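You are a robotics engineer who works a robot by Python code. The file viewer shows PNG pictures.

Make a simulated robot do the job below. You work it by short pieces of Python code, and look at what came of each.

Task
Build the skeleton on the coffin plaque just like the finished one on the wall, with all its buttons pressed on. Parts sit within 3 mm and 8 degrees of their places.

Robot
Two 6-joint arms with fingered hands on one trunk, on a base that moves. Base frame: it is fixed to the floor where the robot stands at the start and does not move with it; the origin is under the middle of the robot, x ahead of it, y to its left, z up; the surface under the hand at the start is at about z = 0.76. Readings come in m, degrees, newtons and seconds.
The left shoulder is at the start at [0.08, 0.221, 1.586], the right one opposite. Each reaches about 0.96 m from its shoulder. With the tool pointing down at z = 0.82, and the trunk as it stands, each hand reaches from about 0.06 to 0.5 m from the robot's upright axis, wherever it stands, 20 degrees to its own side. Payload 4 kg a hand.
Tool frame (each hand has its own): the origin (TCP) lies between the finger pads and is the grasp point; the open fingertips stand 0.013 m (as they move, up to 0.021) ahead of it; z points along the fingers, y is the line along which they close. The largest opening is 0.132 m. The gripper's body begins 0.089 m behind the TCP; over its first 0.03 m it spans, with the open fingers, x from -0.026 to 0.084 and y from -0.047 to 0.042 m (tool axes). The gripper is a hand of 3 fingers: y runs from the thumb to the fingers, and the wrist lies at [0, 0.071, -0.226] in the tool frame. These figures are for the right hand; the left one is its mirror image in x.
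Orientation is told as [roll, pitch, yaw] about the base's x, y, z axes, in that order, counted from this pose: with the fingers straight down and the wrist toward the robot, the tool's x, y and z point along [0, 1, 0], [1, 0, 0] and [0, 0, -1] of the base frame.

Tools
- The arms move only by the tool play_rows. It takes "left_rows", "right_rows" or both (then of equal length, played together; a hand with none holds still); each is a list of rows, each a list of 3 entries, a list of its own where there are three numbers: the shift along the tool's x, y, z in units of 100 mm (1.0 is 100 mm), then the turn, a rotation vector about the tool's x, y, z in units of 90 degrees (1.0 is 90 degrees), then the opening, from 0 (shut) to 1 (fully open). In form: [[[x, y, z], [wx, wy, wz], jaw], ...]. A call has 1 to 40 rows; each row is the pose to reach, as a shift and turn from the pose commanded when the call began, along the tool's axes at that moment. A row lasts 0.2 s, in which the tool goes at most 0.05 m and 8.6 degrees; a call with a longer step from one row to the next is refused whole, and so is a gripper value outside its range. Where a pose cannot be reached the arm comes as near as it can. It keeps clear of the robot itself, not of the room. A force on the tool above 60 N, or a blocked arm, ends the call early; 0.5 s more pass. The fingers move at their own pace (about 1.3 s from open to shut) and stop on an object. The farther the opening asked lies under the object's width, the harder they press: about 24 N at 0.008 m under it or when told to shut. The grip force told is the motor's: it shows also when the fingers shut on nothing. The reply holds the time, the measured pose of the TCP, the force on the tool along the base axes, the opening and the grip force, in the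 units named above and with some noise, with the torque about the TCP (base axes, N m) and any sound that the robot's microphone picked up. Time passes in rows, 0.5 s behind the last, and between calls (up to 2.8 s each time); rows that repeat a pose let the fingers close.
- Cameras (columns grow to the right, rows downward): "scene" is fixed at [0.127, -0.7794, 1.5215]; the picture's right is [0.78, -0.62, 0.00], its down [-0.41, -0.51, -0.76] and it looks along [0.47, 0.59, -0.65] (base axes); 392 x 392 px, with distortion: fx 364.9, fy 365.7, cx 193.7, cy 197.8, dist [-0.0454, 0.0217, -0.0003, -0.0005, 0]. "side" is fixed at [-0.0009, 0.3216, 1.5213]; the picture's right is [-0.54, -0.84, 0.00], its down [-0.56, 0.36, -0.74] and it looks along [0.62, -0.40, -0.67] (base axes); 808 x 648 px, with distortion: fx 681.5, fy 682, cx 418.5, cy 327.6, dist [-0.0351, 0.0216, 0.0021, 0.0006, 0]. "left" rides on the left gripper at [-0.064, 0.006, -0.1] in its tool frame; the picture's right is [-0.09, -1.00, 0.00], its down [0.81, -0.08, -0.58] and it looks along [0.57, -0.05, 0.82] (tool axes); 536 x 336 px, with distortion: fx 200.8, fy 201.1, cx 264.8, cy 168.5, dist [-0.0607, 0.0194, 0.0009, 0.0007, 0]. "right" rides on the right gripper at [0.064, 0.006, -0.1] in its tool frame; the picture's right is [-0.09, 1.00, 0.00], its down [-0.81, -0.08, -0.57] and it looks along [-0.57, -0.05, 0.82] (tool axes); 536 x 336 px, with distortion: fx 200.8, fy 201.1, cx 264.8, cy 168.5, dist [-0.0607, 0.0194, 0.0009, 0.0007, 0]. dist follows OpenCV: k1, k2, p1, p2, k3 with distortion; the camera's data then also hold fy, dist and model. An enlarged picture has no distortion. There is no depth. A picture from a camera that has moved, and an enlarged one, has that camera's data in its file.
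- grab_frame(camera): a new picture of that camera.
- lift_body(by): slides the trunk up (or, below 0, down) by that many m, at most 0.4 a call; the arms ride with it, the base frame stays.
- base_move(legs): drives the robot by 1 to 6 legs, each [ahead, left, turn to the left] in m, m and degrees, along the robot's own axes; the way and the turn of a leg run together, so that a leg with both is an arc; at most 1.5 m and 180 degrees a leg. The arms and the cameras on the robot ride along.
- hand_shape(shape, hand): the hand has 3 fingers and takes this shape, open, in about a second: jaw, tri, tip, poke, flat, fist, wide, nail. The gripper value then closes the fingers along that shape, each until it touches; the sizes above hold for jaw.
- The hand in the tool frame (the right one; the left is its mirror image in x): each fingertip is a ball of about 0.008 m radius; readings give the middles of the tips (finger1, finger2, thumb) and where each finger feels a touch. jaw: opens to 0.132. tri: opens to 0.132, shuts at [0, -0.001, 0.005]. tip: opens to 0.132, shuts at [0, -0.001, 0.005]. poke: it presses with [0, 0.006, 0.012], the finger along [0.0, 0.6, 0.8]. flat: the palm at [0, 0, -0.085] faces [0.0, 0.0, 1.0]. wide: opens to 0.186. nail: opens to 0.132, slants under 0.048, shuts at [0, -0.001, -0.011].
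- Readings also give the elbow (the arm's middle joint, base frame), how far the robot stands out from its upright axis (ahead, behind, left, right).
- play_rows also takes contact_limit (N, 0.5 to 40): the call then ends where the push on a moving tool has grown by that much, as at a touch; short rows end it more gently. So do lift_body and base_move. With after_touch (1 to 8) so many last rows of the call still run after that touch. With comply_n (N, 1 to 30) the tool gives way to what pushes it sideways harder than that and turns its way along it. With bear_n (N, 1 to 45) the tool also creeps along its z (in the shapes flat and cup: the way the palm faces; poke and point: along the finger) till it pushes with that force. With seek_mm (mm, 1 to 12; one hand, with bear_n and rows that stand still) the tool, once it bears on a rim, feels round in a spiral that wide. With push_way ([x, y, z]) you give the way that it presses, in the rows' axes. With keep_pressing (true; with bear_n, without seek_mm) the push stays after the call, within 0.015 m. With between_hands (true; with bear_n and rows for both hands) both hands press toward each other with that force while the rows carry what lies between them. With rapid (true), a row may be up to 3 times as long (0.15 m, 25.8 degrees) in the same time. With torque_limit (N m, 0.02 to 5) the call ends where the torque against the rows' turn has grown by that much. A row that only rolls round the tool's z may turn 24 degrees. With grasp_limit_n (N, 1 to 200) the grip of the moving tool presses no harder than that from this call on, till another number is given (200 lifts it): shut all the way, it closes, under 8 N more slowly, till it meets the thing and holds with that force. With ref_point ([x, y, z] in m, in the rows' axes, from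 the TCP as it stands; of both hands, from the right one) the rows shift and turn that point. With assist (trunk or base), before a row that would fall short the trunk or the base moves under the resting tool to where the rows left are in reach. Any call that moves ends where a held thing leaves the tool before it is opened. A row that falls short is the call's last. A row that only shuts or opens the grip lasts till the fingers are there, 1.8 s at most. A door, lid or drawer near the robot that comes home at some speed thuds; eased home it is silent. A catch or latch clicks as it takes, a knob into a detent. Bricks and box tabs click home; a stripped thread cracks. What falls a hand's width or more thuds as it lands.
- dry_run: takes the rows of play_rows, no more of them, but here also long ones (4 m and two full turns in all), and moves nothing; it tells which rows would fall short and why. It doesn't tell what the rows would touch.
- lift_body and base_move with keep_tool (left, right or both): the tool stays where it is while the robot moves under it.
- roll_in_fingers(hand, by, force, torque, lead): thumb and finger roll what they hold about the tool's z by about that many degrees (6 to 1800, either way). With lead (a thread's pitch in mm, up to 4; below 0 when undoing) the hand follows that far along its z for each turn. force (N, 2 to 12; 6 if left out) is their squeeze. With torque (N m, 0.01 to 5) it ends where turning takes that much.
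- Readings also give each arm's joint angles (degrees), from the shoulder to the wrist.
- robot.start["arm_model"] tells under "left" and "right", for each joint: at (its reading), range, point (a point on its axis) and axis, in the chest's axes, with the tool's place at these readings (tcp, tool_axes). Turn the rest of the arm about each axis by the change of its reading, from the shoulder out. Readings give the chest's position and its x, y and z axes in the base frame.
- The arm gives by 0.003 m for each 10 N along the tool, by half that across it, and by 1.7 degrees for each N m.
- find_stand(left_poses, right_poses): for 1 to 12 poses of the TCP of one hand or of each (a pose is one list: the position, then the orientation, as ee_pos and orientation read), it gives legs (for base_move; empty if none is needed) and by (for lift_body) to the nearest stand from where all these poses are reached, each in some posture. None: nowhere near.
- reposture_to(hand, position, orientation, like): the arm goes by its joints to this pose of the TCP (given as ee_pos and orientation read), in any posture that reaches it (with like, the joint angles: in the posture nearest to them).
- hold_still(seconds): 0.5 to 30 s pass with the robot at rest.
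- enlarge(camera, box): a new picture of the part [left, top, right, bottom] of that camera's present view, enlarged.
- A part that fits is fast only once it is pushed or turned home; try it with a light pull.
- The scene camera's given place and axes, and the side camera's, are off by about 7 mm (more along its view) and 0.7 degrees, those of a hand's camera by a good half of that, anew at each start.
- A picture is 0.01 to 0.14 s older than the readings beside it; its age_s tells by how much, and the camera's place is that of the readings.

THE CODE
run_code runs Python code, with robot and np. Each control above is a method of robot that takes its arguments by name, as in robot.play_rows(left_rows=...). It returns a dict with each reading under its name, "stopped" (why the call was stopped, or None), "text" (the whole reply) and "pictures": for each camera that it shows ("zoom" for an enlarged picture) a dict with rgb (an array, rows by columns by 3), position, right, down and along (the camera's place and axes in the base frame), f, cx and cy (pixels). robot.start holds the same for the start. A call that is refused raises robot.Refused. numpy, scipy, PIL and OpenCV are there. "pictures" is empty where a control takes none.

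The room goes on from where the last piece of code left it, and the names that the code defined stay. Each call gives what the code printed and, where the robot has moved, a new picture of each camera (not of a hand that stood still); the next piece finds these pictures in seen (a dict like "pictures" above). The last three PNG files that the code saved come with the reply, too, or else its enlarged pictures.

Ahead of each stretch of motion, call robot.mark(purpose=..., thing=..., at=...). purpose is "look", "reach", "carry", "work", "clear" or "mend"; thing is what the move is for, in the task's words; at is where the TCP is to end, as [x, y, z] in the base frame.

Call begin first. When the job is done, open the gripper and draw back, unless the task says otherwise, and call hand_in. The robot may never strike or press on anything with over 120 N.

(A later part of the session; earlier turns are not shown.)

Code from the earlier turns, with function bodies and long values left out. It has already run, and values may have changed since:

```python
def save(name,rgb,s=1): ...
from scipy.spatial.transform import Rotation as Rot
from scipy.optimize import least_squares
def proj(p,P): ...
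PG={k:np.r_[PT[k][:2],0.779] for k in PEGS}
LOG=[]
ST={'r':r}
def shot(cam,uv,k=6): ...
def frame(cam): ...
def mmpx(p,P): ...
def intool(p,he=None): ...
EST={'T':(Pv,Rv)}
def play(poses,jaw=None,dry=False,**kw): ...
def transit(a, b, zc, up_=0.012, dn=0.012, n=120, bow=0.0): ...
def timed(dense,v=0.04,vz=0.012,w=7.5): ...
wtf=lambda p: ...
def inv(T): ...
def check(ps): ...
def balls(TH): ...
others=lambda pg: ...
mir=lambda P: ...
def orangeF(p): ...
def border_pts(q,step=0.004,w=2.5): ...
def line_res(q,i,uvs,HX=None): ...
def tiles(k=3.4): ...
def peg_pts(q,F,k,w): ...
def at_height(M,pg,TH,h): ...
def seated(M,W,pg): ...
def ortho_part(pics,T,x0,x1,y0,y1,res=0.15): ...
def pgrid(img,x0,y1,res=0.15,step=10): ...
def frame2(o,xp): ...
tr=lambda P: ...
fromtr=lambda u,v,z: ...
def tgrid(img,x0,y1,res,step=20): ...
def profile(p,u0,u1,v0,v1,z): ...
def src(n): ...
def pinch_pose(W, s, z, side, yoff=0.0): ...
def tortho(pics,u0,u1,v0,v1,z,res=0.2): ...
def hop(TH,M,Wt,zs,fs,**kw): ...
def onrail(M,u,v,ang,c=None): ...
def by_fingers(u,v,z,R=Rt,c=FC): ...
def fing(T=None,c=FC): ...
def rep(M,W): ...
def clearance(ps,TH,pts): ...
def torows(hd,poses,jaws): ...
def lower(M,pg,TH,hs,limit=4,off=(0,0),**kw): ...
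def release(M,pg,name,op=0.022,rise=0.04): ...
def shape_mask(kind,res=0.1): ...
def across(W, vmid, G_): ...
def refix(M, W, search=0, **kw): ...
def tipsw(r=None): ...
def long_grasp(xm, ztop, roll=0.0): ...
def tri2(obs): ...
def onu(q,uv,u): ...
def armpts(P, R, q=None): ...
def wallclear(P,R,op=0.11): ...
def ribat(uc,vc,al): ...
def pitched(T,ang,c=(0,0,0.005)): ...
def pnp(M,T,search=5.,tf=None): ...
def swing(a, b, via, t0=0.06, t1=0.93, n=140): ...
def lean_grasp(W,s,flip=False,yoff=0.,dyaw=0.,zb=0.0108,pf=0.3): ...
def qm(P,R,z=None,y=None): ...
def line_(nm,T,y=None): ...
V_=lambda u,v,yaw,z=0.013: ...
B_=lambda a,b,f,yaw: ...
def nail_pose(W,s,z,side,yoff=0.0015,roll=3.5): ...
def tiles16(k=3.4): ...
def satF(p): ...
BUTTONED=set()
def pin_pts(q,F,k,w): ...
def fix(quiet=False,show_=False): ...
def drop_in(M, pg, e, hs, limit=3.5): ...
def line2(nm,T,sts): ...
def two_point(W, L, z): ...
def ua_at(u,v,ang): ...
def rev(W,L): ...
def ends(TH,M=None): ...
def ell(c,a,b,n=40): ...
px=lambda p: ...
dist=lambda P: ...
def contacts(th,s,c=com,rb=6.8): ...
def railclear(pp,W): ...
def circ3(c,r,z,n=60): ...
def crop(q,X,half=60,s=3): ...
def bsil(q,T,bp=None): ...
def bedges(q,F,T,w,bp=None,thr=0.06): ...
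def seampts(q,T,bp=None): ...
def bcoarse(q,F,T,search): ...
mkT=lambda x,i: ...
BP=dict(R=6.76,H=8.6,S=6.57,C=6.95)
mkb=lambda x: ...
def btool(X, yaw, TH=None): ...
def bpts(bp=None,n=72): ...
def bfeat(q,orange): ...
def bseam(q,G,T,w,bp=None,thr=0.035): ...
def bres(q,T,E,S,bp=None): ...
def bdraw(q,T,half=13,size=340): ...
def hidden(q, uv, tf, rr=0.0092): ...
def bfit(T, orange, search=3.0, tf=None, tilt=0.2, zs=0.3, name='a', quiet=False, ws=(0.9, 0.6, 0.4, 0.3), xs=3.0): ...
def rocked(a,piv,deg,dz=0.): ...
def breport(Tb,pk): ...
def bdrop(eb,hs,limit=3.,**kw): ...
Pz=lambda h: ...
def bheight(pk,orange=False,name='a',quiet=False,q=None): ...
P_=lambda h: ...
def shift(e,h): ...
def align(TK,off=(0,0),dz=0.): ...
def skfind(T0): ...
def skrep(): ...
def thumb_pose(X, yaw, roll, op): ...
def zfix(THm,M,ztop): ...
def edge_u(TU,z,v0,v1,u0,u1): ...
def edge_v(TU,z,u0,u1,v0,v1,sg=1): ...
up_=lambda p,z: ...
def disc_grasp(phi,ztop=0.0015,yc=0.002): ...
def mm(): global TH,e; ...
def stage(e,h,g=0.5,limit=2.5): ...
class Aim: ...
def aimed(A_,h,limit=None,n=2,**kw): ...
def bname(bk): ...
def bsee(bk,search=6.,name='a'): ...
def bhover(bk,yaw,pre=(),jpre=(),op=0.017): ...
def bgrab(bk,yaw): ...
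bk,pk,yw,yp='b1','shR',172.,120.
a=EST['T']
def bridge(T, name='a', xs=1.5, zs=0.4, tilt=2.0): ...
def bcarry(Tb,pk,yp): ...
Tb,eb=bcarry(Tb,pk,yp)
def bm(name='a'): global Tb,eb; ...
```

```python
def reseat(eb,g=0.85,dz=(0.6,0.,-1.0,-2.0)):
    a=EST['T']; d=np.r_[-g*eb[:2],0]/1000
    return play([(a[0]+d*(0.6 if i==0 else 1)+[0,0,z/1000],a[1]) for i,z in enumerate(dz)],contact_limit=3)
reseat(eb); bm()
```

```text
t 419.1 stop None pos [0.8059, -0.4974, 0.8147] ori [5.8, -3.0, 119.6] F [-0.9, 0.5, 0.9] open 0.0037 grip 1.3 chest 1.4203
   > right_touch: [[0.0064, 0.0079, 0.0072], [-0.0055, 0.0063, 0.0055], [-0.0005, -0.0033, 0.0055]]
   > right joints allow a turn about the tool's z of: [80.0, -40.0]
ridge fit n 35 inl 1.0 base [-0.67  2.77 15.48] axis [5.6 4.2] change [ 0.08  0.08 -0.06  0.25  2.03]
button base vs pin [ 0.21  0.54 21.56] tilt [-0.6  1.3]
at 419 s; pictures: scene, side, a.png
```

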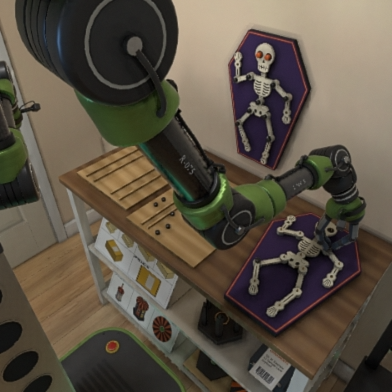

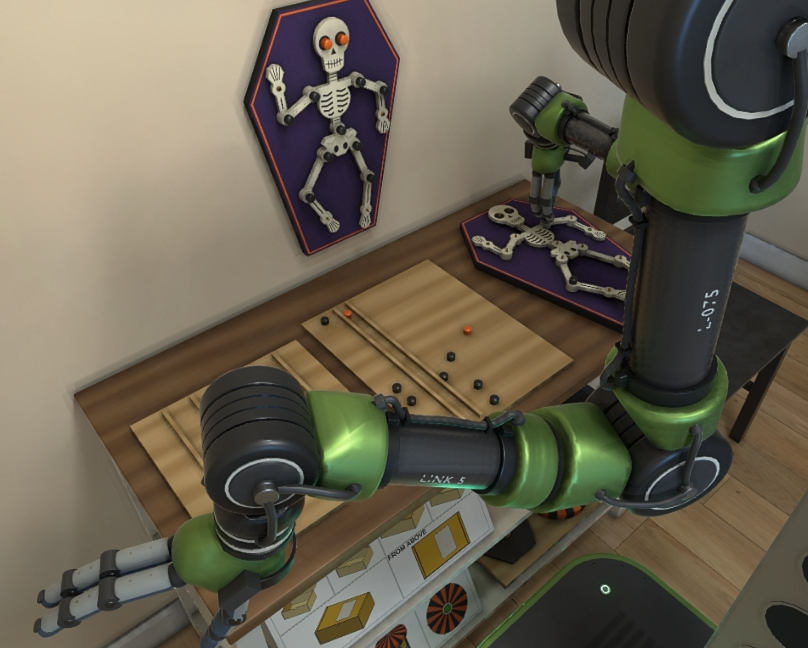

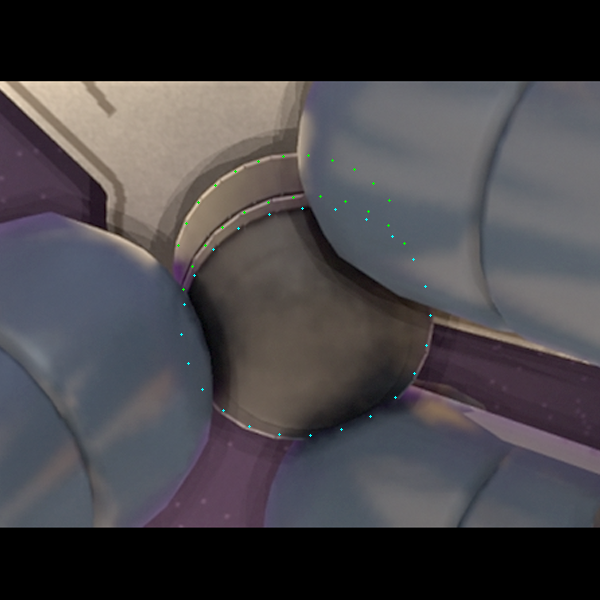

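```python
def bpress(eb,grip=7.,limit=13):
    a=EST['T']; d=np.r_[-0.5*eb[:2],0]/1000; hs=[h for h in (20.5,19,17.5,16,14.8,13.6,12.4) if h<eb[2]-0.5]
    robot.mark(purpose='work',thing=bname(bk),at=(a[0]+d+[0,0,(17.9-eb[2])/1000]).tolist())
    r=play([(a[0]+d+[0,0,(h-eb[2])/1000],a[1]) for h in hs],contact_limit=limit,grasp_limit_n=grip); return 'snap' in r['text']
print('SNAP',bpress(eb)); bm(); balls(Tb)
```

```text
t 421.2 stop stopped in row 7 (right hand): the force on the tool changed by as much as was asked; the commanded pose now lies on the row's line, as far along as the tool got pos [0.8079, -0.4987, 0.8106] ori [5.7, -2.7, 119.7] F [-0.3, -1.4, 3.8] open 0.003 grip 5.3 chest 1.4202
   > right_touch: [[0.0072, 0.0069, 0.0095], [-0.006, 0.0054, 0.0062], [0.0002, -0.0019, 0.0071]]
   > right joints allow a turn about the tool's z of: [80.0, -40.0]
   > heard: snap
   > stopped in row 7 (right hand): the force on the tool changed by as much as was asked; the commanded pose now lies on the row's line, as far along as the tool got
SNAP True
ridge fit n 12 inl 1.0 base [-0.59  4.05 15.63] axis [6.6 3.4] change [ 0.2  -1.2  -0.06 -0.82  1.04]
button base vs pin [ 0.03  0.1  18.25] tilt [-1.1  0.2]
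balls in part [[10.7, -4.6, 13.4], [-12.6, -1.7, 10.4], [-1.0, 12.6, 11.2]]
at 421 s; pictures: scene, right, side, a.png
```

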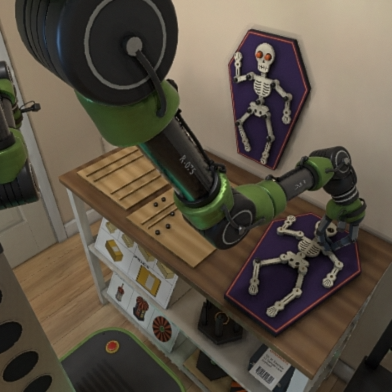

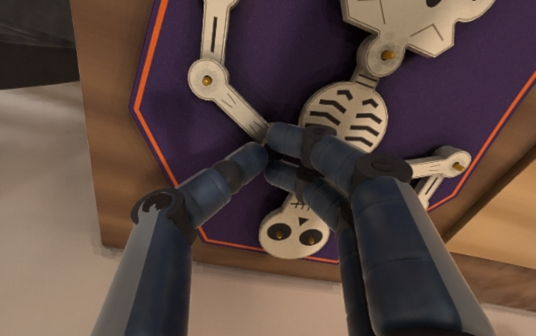

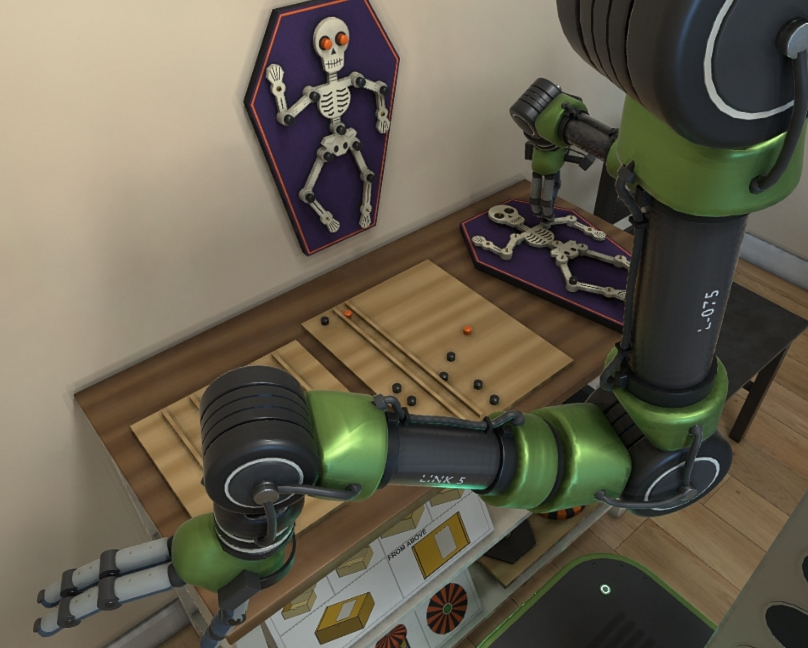

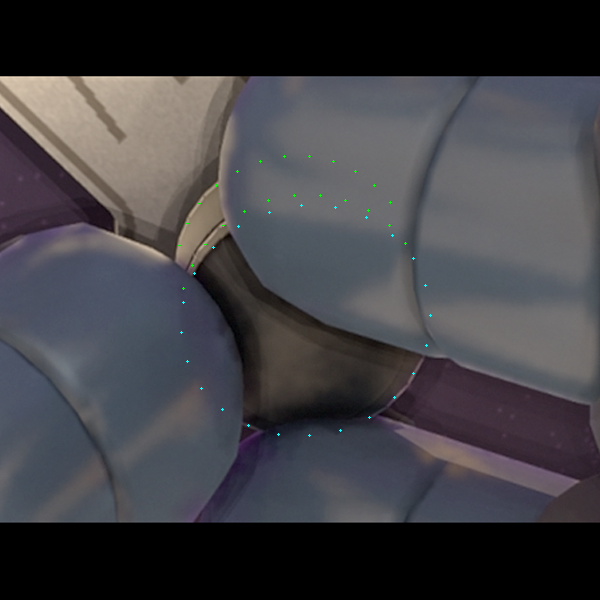

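```python
def bleave():
    a=EST['T']; BUTTONED.add(pk); robot.mark(purpose='clear',thing=bname(bk),at=(a[0]+[0,0,0.016]).tolist())
    play([(a[0]+[0,0,z],a[1]) for z in (0.0008,0.005,0.013,0.017)],jaw=[0.017]*4,grasp_limit_n=200); fix(quiet=True); return bheight(pk,bk[0]=='o',name='c')[0]
bleave()
bk,pk,yw,yp='b2','elR',172.,112.
Tb=bhover(bk,yw)
```

```text
t 423.7 stop None pos [0.8064, -0.498, 0.8282] ori [5.7, -2.9, 119.8] F [-0.4, -0.1, -0.2] open 0.018 grip 0.0 chest 1.4203
   > right joints allow a turn about the tool's z of: [100.0, -40.0]
shR button base height 18.55 side -0.0 score 0.188
rows 13 margin 34.9 end 42.8 max tilt 6.3 | every row is in reach
t 427.1 stop None pos [0.6121, -0.1388, 0.8022] ori [-0.1, -1.4, 172.0] F [-0.8, -0.5, 0.9] open 0.018 grip 0.1 chest 1.4196
   > right joints allow a turn about the tool's z of: [70.0, -40.0]
button: score 0 edge 72 seam 60 inl 0.99 base [ 0.16  0.16 32.79] axis [-0.1  1.3] sd [0.03 0.13 0.3  0.17 0.19]
hand is off by [-1.57 -0.12  1.03]
at 427 s; pictures: scene, right, side, c.png, a.png
```

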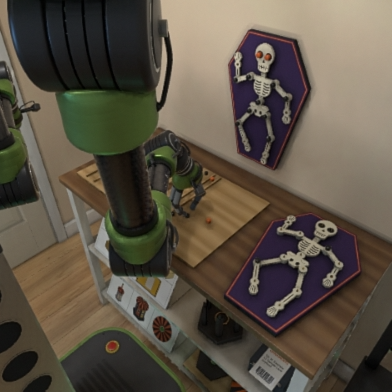

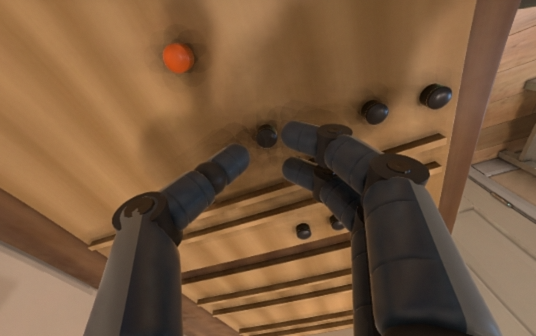

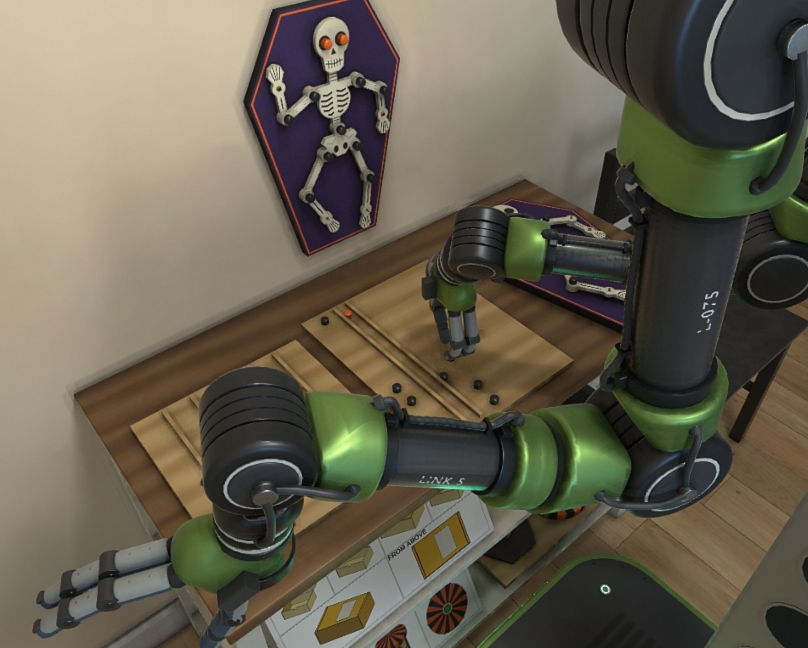

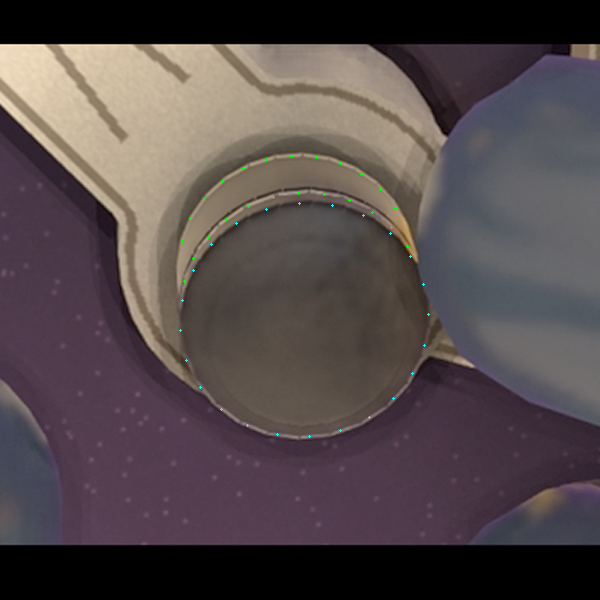

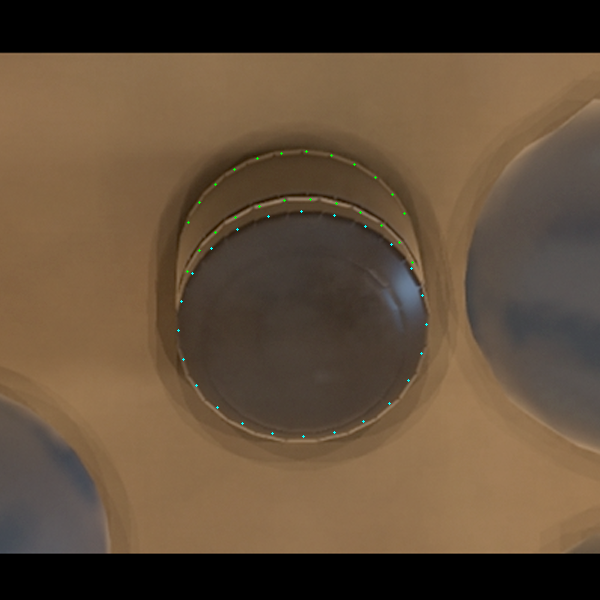

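```python
def blift(Tb):
    o=bk[0]=='o'; robot.mark(purpose='carry',thing=bname(bk),at=btool(PG[pk]+[0,0,0.018],yp)[0].tolist())
    a=EST['T']; play([(a[0]+[0,0,z],a[1]) for z in (0.003,0.008)]); EST['T']=(EST['T'][0]-[0,0,0.0012],EST['T'][1])
    Tb=bfit(Tb,o,search=2.,zs=2.,tilt=5,name=None,quiet=True); Tb=bfit(Tb,o,search=0,zs=2.,tilt=5,name='b'); balls(Tb)
    tt=ST['r'].get('right_touch'); ok=bool(tt) and all(t is not None for t in tt) and Tb[0][2]<0.017 and np.degrees(np.arccos(-Tb[1][2,2]))<10
    return Tb,ok
Tb=bgrab(bk,yw); Tb,ok=blift(Tb); print('hold ok',ok)
if ok: Tb,eb=bcarry(Tb,pk,yp)
```

```text
t 428.3 stop None pos [0.6132, -0.1371, 0.7848] ori [0.0, -1.4, 172.0] F [0.1, -0.6, -0.6] open 0.018 grip 0.0 chest 1.4196
   > right joints allow a turn about the tool's z of: [80.0, -40.0]
t 429.8 stop None pos [0.615, -0.1364, 0.7856] ori [-0.1, -1.3, 172.0] F [0.9, 0.2, 1.4] open 0.0043 grip 1.1 chest 1.4196
   > left_mean force: [-0.05, -0.28, -0.07]
   > right_mean force: [0.31, -0.07, 1.2]
   > right_touch: [[0.0075, 0.0054, 0.0057], [-0.0052, 0.0063, 0.0062], [0.0006, -0.0091, 0.0108]]
   > right joints allow a turn about the tool's z of: [80.0, -40.0]
button: score 0 edge 35 seam 32 inl 0.96 base [-0.41  1.79 15.61] axis [-0.3  1.1] sd [0.25 0.05 0.45 1.   0.52]
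balls in part [[12.6, -8.8, 10.9], [-11.3, -7.1, 10.4], [0.8, 14.1, 12.0]]
t 430.7 stop None pos [0.6123, -0.1365, 0.7908] ori [-0.1, -1.4, 172.0] F [0.3, 0.3, 0.0] open 0.0044 grip 2.2 chest 1.4196
   > right_touch: [[0.0075, 0.0065, 0.0058], [-0.0051, 0.0072, 0.0056], [0.0005, -0.0031, 0.0059]]
   > right joints allow a turn about the tool's z of: [80.0, -40.0]
button: score 0 edge 35 seam 29 inl 0.95 base [-0.3   2.22 15.21] axis [0.5 0.7] sd [0.26 0.06 0.48 1.23 0.64]
balls in part [[12.3, -8.5, 10.6], [-11.8, -7.8, 9.9], [0.5, 14.5, 11.7]]
hold ok True
rows 16 margin 36.3 end 39.5 max tilt 1.3 | every row is in reach
t 435.3 stop None pos [0.7866, -0.5454, 0.819] ori [0.7, -0.6, 112.1] F [0.3, -0.4, 0.1] open 0.0044 grip 1.5 chest 1.4192
   > right_touch: [[0.0064, 0.0069, 0.0069], [-0.0053, 0.0069, 0.0061], [0.0009, -0.0034, 0.0065]]
   > right joints allow a turn about the tool's z of: [80.0, -50.0]
fix: lines [0, 1, 3] pegs ['elL', 'eyeR', 'hipL', 'hipR', 'shL', 'sp'] parts ['faL', 'faR', 'pel', 'sk', 'thL', 'uaL', 'uaR'] med 0.19 sd [0.07 0.06 0.06] pose [ 0.7841 -0.5445  0.8192] [  0.66  -0.57 112.03] vs est [-2.5   0.94  0.25]
ridge fit n 30 inl 1.0 base [-0.47  2.26 15.21] axis [0.8 0.7] change [-0.13 -0.04 -0.   -0.03  0.36]
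button base vs pin [ 1.35 -0.02 26.11] tilt [-0.2  0. ]
at 435 s; pictures: scene, right, side, b.png, a.png
```

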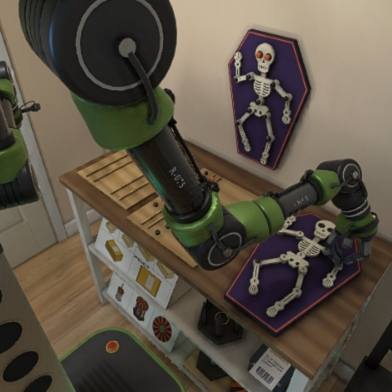

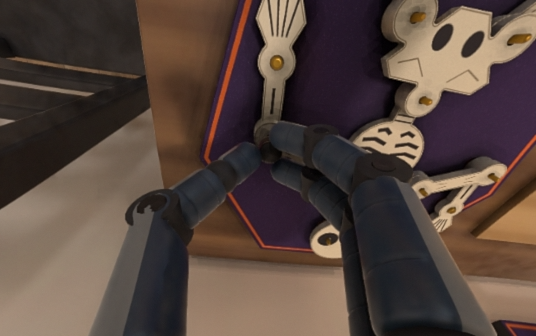

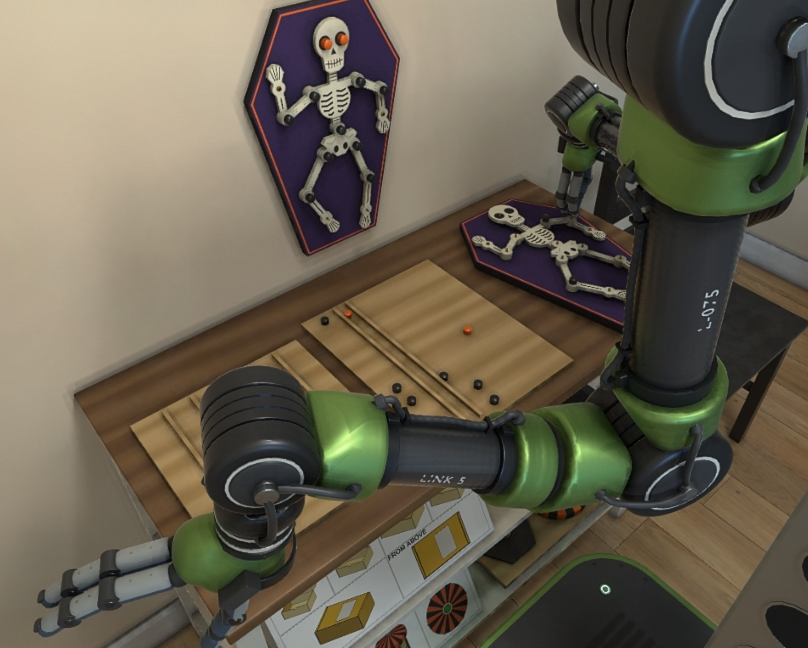

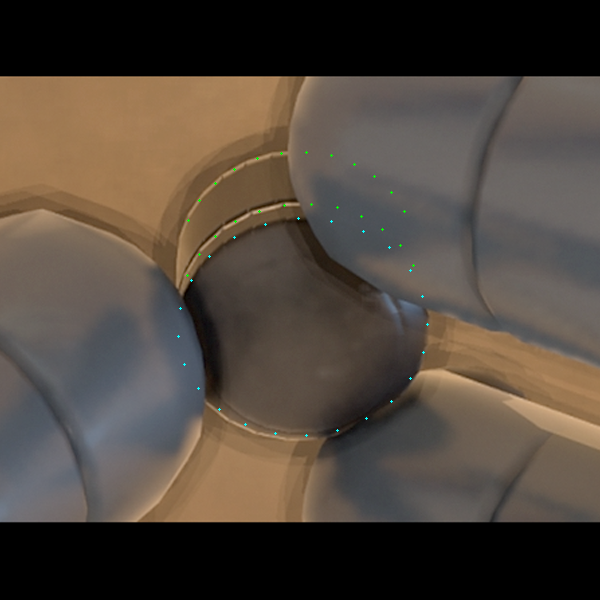

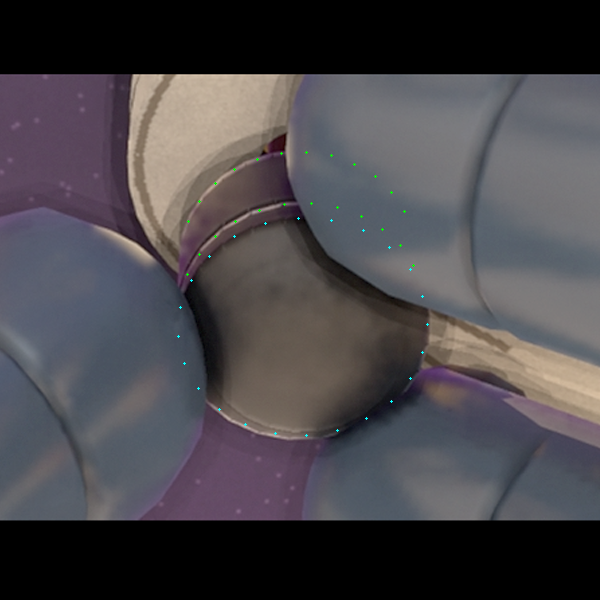

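```python
stage(eb,21.3,g=0.75); bm()
```

```text
t 436.4 stop None pos [0.7833, -0.5455, 0.8136] ori [0.7, -0.6, 112.1] F [0.2, 0.0, 1.1] open 0.0043 grip 2.0 chest 1.4192
   > right_touch: [[0.0065, 0.0053, 0.008], [-0.0052, 0.007, 0.0065], [0.0013, -0.0032, 0.0061]]
   > right joints allow a turn about the tool's z of: [80.0, -50.0]
ridge fit n 15 inl 0.93 base [-0.61  1.77 15.16] axis [0.9 0.9] change [-0.13  0.47  0.04  0.25  0.1 ]
button base vs pin [-0.69  0.57 21.1 ] tilt [-0.4  0.2]
at 436 s; pictures: scene, right, side, a.png
```

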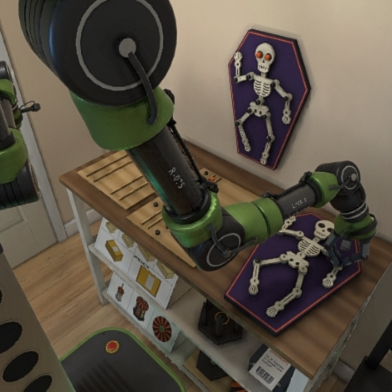

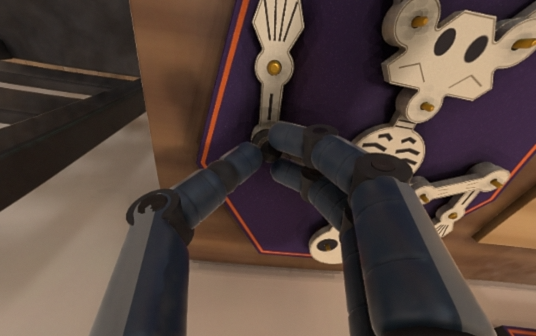

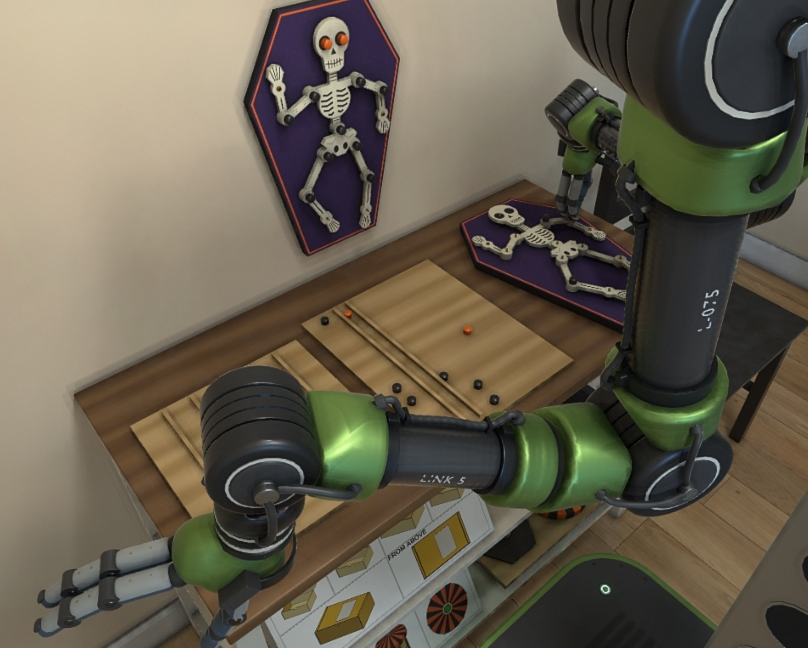

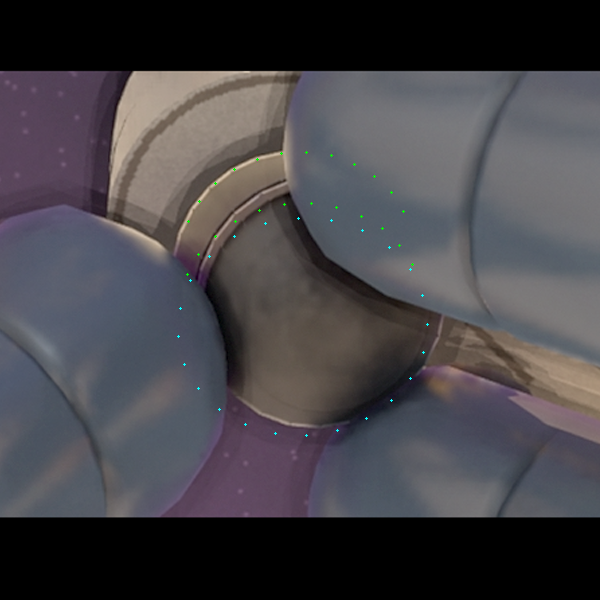

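```python
okp=bpress(eb); print(okp)
```

```text
t 438.1 stop None pos [0.7843, -0.5455, 0.8116] ori [0.6, -0.5, 112.1] F [-1.0, -0.9, 10.6] open 0.0057 grip 6.7 chest 1.4202
   > right_touch: [[0.0075, 0.0062, 0.0051], [-0.0056, 0.0047, 0.0061], [0.0003, -0.0018, 0.005]]
   > right joints allow a turn about the tool's z of: [100.0, -50.0]
False
at 438 s; pictures: scene, side
```

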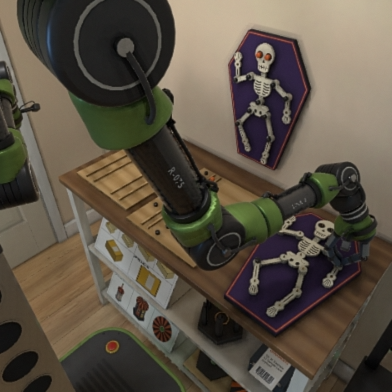

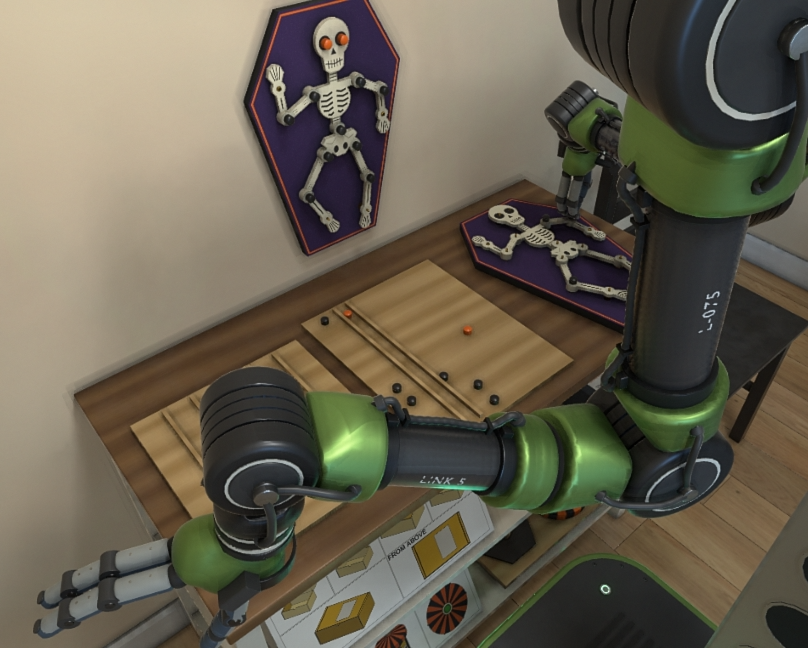

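```python
fix(); h,_=bheight(pk,False,name='c'); Tb2=bridge(Tb,name='a',zs=2,tilt=3.); breport(Tb2,pk); print(ST['r']['text'])
for r in LOG[-14:]:
    print(r['t'],r['stopped'],r['right_ee_pos'],r['right_contact_force'],r['right_opening'],r['right_grasp_force'],'snap' in r['text'])
```

```text
fix: lines [0, 1, 3] pegs ['elL', 'eyeR', 'hipR', 'shL', 'sp'] parts ['faL', 'faR', 'pel', 'sk', 'uaL', 'uaR'] med 0.19 sd [0.06 0.05 0.06] pose [ 0.7823 -0.544   0.8117] [  0.61  -0.48 112.  ] vs est [-0.42 -0.57 -0.53]
elR button base height 20.6 side -0.6 score 0.013
ridge fit n 2 inl 1.0 base [-0.59  1.58 15.2 ] axis [1.2 0.7] change [ 0.05  0.21 -0.05 -0.24  0.23]
button base vs pin [-0.03 -0.2  18.52] tilt [-0.6 -0. ]
t: 438.1
left_ee_pos: [0.3319, 0.3741, 0.9645]
left_orientation: [-0.2, -50.3, 73.4]
left_contact_force: [-0.4, 0.4, 0.5]
left_ft_torque: [-0.02, 0.03, 0.01]
left_opening: 0.132
left_grasp_force: 0.0
left_shape: jaw
left_fingertips: [[-0.0124, 0.0742, 0.005], [0.012, 0.0746, 0.0055], [-0.0001, -0.0749, 0.0041]]
left_joint angles: [65.2, -15.5, 0.0, 131.2, 0.1, -105.4, 0.0]
left_elbow: [0.203, -0.0566, 1.0474]
right_ee_pos: [0.7843, -0.5455, 0.8116]
right_orientation: [0.6, -0.5, 112.1]
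right_contact_force: [-1.0, -0.9, 10.6]
right_ft_torque: [0.0, 0.03, 0.0]
right_opening: 0.0057
right_grasp_force: 6.7
right_shape: jaw
right_fingertips: [[0.0124, 0.0076, 0.0042], [-0.0118, 0.0068, 0.0037], [-0.0007, -0.0089, 0.003]]
right_touch: [[0.0075, 0.0062, 0.0051], [-0.0056, 0.0047, 0.0061], [0.0003, -0.0018, 0.005]]
right_joint angles: [13.7, 15.7, 0.0, 75.5, -36.1, -74.2, -112.9]
right_elbow: [0.4172, -0.4483, 1.0699]
right joints allow a turn about the tool's z of: [100.0, -50.0]
trunk travel left (down, up): [-0.672, 0.168]
robot x, y, heading: [0.1721, -0.2301, 8.2]
stands out: [0.605, 0.29, 0.639, 0.459]
chest position: [0.1716, -0.2269, 1.4202]
chest axes: [[0.9898, 0.1422, -0.0006], [-0.1422, 0.9898, -0.0006], [0.0005, 0.0006, 1.0]]
411.9 None [0.6513, -0.1385, 0.7877] [0.5, 0.1, 0.1] 0.0034 1.9 False
412.7 None [0.6522, -0.1386, 0.7905] [-0.1, -0.6, 0.3] 0.0034 1.6 False
416.8 None [0.8073, -0.4985, 0.8209] [-0.3, 0.7, 0.0] 0.0037 2.0 False
418.0 None [0.8064, -0.4957, 0.8162] [0.5, 0.0, 1.1] 0.0037 1.2 False
419.1 None [0.8059, -0.4974, 0.8147] [-0.9, 0.5, 0.9] 0.0037 1.3 False
421.2 stopped in row 7 (right hand): the force on the tool changed by as much as was asked; the commanded pose now lies on the row's line, as far along as the tool got [0.8079, -0.4987, 0.8106] [-0.3, -1.4, 3.8] 0.003 5.3 True
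423.7 None [0.8064, -0.498, 0.8282] [-0.4, -0.1, -0.2] 0.018 0.0 False
427.1 None [0.6121, -0.1388, 0.8022] [-0.8, -0.5, 0.9] 0.018 0.1 False
428.3 None [0.6132, -0.1371, 0.7848] [0.1, -0.6, -0.6] 0.018 0.0 False
429.8 None [0.615, -0.1364, 0.7856] [0.9, 0.2, 1.4] 0.0043 1.1 False
430.7 None [0.6123, -0.1365, 0.7908] [0.3, 0.3, 0.0] 0.0044 2.2 False
435.3 None [0.7866, -0.5454, 0.819] [0.3, -0.4, 0.1] 0.0044 1.5 False
436.4 None [0.7833, -0.5455, 0.8136] [0.2, 0.0, 1.1] 0.0043 2.0 False
438.1 None [0.7843, -0.5455, 0.8116] [-1.0, -0.9, 10.6] 0.0057 6.7 False
at 438 s; pictures: c.png, a.png
```

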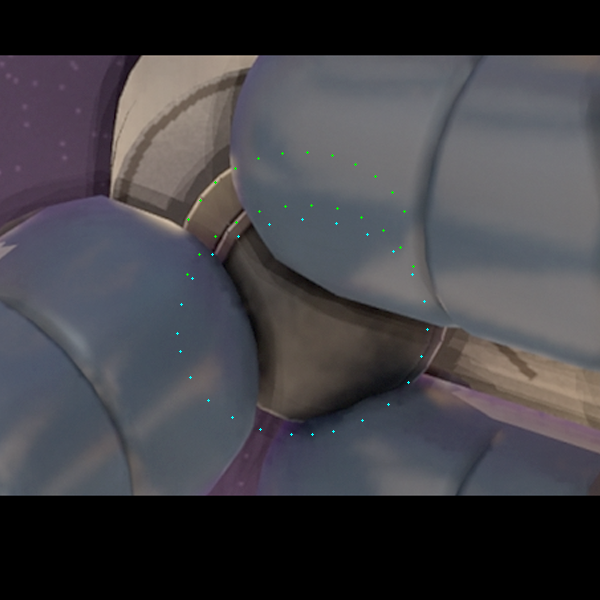

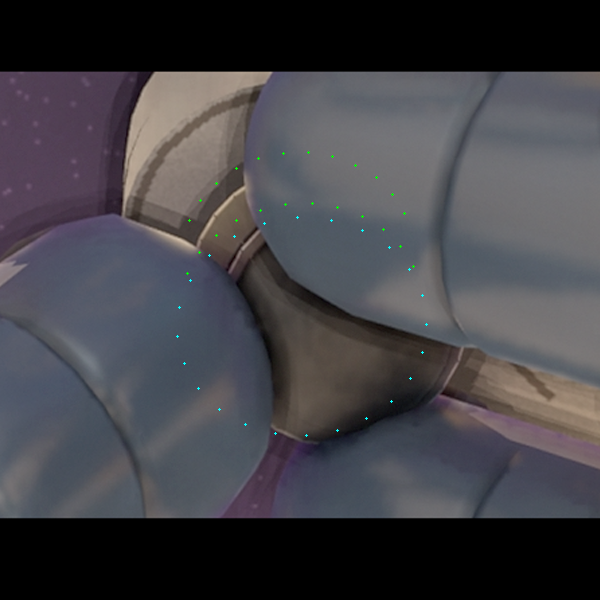

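```python
a=EST['T']; robot.mark(purpose='work',thing='black button',at=(a[0]-[0,0,0.0025]).tolist())
r=play([(a[0]-[0,0,z],a[1]) for z in (0.0012,0.0024,0.0036)],contact_limit=6,grasp_limit_n=9); print('snap' in r['text'])
```

```text
t 439.0 stop None pos [0.7852, -0.5456, 0.81] ori [0.6, -0.5, 112.0] F [-0.2, -2.6, 12.2] open 0.0055 grip 9.3 chest 1.4202
   > right_touch: [[0.0067, 0.005, 0.006], [-0.0063, 0.0047, 0.006], [0.0003, -0.0032, 0.0049]]
   > right joints allow a turn about the tool's z of: [110.0, -50.0]
False
at 439 s; pictures: scene, side
```

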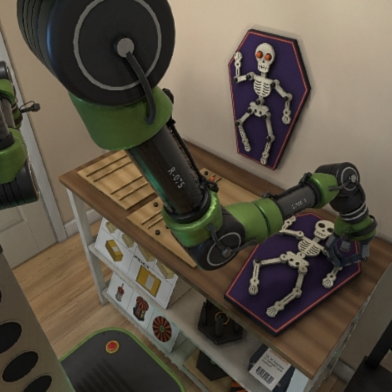

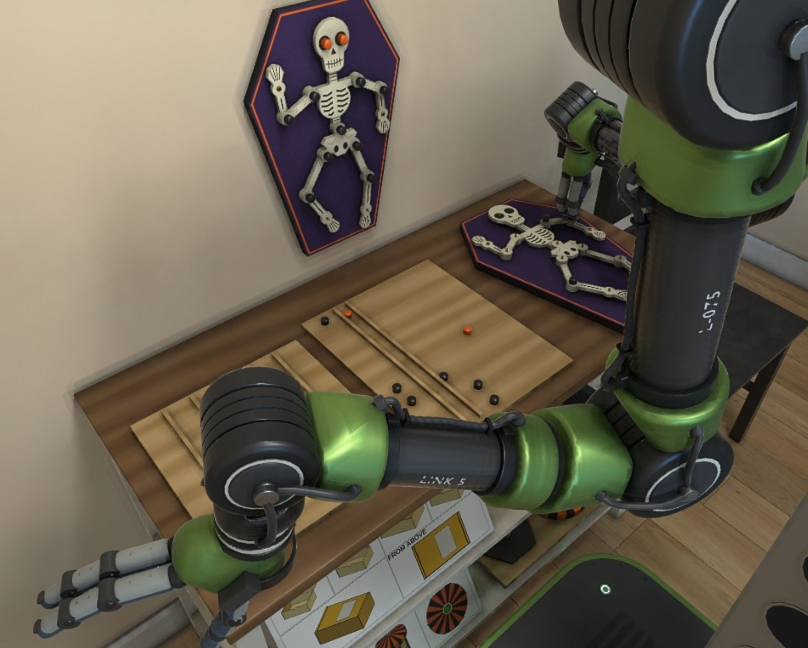

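```python
fix(); h,_=bheight(pk,False,name='c')
for i,r in enumerate(LOG):
    if 'snap' in r['text']:
        for rr in LOG[i-3:i+1]: print(rr['t'],(rr['stopped'] or '')[:40],rr['right_ee_pos'],rr['right_contact_force'],rr['right_opening'],rr['right_grasp_force'],[l for l in rr['text'].split('\n') if 'heard' in l])
        print()
```

```text
fix: lines [0, 1, 3] pegs ['elL', 'eyeR', 'hipR', 'shL', 'sp'] parts ['faL', 'faR', 'pel', 'sk', 'uaL', 'uaR'] med 0.18 sd [0.06 0.05 0.06] pose [ 0.7827 -0.5439  0.8103] [  0.56  -0.45 112.  ] vs est [0.35 0.09 2.24]
elR button base height 20.1 side -0.2 score 0.005
309.5  [0.6303, -0.4026, 0.8177] [-0.4, -0.1, -0.3] 0.0046 1.4 []
310.8  [0.6288, -0.4039, 0.8122] [-0.7, 0.7, 1.6] 0.0046 1.6 []
312.9  [0.6307, -0.4035, 0.8175] [0.2, -1.0, -0.1] 0.0116 0.1 []
315.8  [0.6342, -0.4018, 0.8121] [4.3, 4.4, 12.2] 0.0 24.3 ['heard: snap']

416.8  [0.8073, -0.4985, 0.8209] [-0.3, 0.7, 0.0] 0.0037 2.0 []
418.0  [0.8064, -0.4957, 0.8162] [0.5, 0.0, 1.1] 0.0037 1.2 []
419.1  [0.8059, -0.4974, 0.8147] [-0.9, 0.5, 0.9] 0.0037 1.3 []
421.2 stopped in row 7 (right hand): the force [0.8079, -0.4987, 0.8106] [-0.3, -1.4, 3.8] 0.003 5.3 ['heard: snap']
at 439 s; pictures: c.png
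```

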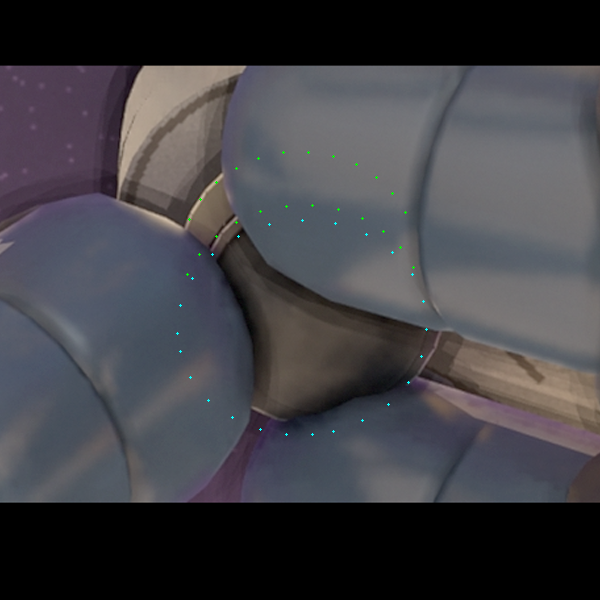

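```python
a=EST['T']; robot.mark(purpose='work',thing='black button',at=(a[0]-[0,0,0.0015]).tolist())
r=play([(a[0]-[0,0,z],a[1]) for z in (0.0013,0.0026,0.0038)],contact_limit=6); print('snap' in r['text'])
fix(); h,_=bheight(pk,False,name='c')
```

```text
t 440.5 stop stopped in row 3 (right hand): the force on the tool changed by as much as was asked; the commanded pose now lies on the row's line, as far along as the tool got pos [0.7855, -0.5462, 0.81] ori [0.7, -0.6, 112.0] F [-1.4, -0.9, 4.7] open 0.0054 grip 9.0 chest 1.4192
   > right_touch: [[0.0073, 0.0058, 0.0069], [-0.0064, 0.0046, 0.008], [0.0023, -0.0026, 0.0045]]
   > right joints allow a turn about the tool's z of: [90.0, -50.0]
   > stopped in row 3 (right hand): the force on the tool changed by as much as was asked; the commanded pose now lies on the row's line, as far along as the tool got
False
fix: lines [0, 1, 3] pegs ['elL', 'eyeR', 'hipR', 'shL', 'sp'] parts ['faL', 'faR', 'pel', 'sk', 'uaL', 'uaR'] med 0.19 sd [0.06 0.05 0.06] pose [ 0.783  -0.5446  0.8102] [  0.76  -0.65 112.  ] vs est [ 0.01 -0.02 -0.1 ]
elR button base height 17.9 side -0.8 score 0.009
at 441 s; pictures: scene, side, c.png
```

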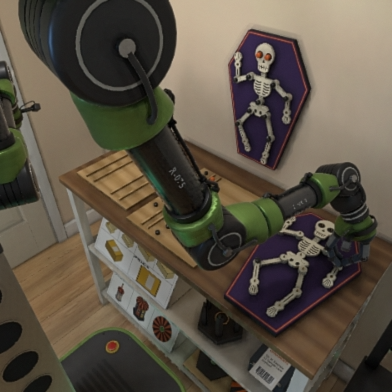

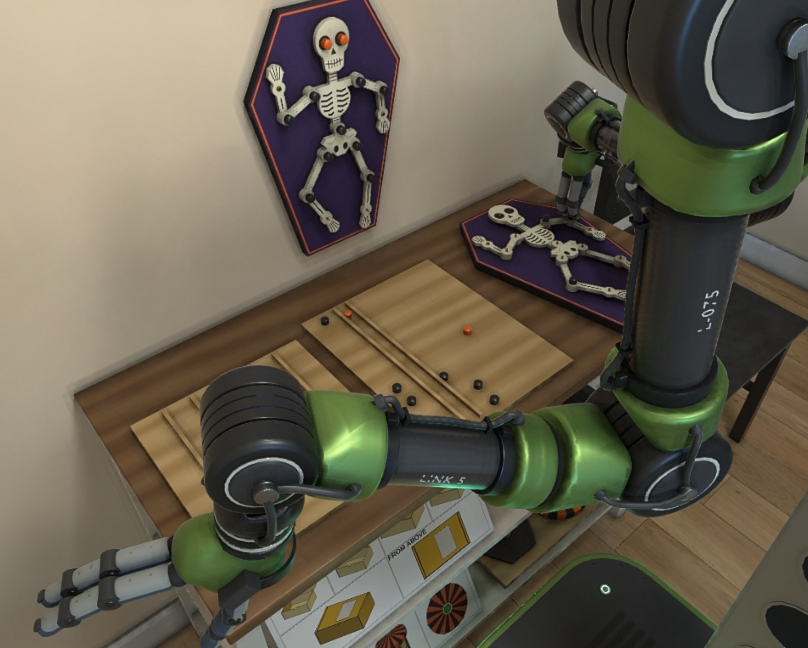

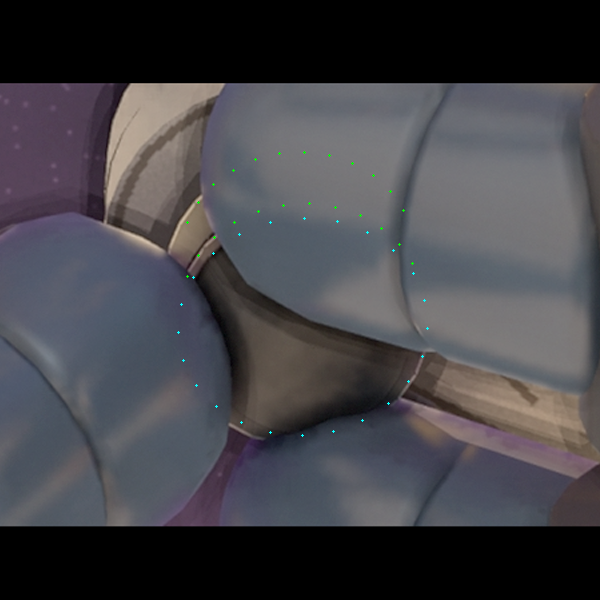

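```python
fq=wtf(frame('right')); q=wtf(shot('right',proj(fq,PG[pk]+[0,0,0.023])[0],k=8))
ims=[bdraw(q,(PG[pk]+[0,0,h/1000],np.eye(3)),half=13,size=600) for h in (18.2,20.6)]
save('a',np.hstack(ims)); print(BP); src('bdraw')
print(ST['r']['text'])
```

```text
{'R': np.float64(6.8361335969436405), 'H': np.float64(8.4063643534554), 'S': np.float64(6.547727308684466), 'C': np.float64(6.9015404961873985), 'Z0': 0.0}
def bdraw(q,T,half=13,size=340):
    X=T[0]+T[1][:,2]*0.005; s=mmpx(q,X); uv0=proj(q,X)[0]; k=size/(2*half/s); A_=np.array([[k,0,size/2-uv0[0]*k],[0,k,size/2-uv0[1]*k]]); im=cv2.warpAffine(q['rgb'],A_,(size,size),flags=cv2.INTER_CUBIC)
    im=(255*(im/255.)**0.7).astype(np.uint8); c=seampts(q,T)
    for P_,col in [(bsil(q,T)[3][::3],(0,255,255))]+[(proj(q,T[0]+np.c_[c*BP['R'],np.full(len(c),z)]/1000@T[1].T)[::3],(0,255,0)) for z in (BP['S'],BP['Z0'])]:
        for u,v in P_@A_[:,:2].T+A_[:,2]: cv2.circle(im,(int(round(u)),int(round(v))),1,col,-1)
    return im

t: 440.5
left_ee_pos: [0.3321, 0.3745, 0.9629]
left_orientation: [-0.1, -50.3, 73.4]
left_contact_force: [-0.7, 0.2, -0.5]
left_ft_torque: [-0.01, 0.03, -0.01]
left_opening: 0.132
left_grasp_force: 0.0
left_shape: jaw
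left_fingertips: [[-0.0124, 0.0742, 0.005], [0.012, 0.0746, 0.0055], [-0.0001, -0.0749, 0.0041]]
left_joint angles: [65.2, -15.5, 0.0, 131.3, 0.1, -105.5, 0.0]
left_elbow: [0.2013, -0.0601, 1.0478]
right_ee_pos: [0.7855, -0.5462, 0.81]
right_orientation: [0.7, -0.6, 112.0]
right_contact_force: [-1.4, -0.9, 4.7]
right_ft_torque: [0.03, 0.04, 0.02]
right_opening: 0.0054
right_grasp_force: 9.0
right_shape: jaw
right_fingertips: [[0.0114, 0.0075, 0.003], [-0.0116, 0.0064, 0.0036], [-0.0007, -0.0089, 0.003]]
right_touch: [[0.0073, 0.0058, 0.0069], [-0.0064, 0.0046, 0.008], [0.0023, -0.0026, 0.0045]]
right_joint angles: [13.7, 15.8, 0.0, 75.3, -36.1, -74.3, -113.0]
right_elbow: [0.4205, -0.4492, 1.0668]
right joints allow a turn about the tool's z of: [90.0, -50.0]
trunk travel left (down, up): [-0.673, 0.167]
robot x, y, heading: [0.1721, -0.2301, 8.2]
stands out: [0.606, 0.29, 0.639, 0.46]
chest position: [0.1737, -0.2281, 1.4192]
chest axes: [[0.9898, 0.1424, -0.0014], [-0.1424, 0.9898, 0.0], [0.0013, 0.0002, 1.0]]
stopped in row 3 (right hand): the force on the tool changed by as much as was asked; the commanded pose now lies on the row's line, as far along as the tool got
at 441 s; pictures: a.png
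```

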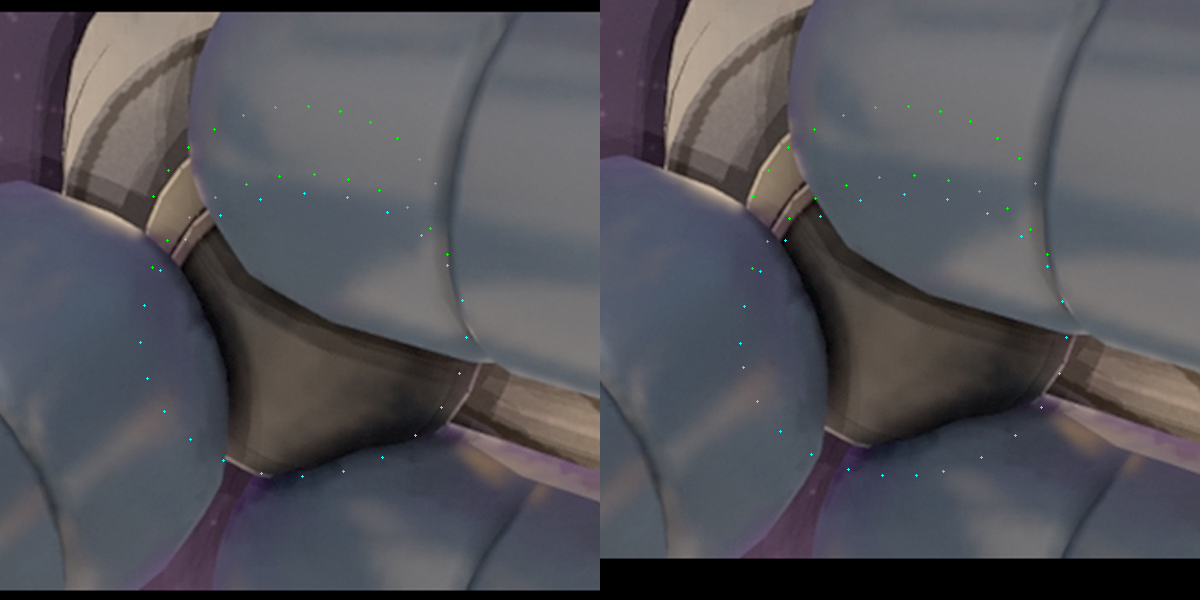

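```python
a=EST['T']; robot.mark(purpose='clear',thing='black button',at=(a[0]+[0,0,0.008]).tolist())
play([(a[0]+[0,0,z],a[1]) for z in (0.001,0.005,0.009)],jaw=[0.015]*3,grasp_limit_n=200); fix(); h,_=bheight(pk,False,name='c')
fq=wtf(frame('right')); q=wtf(shot('right',proj(fq,PG[pk]+[0,0,0.023])[0],k=8))
save('a',np.hstack([bdraw(q,(PG[pk]+[0,0,h/1000],np.eye(3)),half=13,size=600) for h in (18.2,20.6)]))
```

```text
t 442.9 stop None pos [0.7845, -0.5458, 0.8174] ori [0.7, -0.6, 112.0] F [-0.7, -0.4, -0.1] open 0.0166 grip 0.1 chest 1.4194
   > right joints allow a turn about the tool's z of: [80.0, -50.0]
fix: lines [0, 1, 3] pegs ['elL', 'eyeR', 'hipL', 'hipR', 'sp'] parts ['faL', 'faR', 'pel', 'rib', 'sk', 'thL', 'uaL', 'uaR'] med 0.26 sd [0.06 0.06 0.05] pose [ 0.781  -0.5444  0.817 ] [  0.68  -0.56 112.06] vs est [-1.98  0.2  -2.15]
elR button base height 17.85 side -0.0 score 0.288
at 443 s; pictures: scene, right, side, c.png, a.png
```

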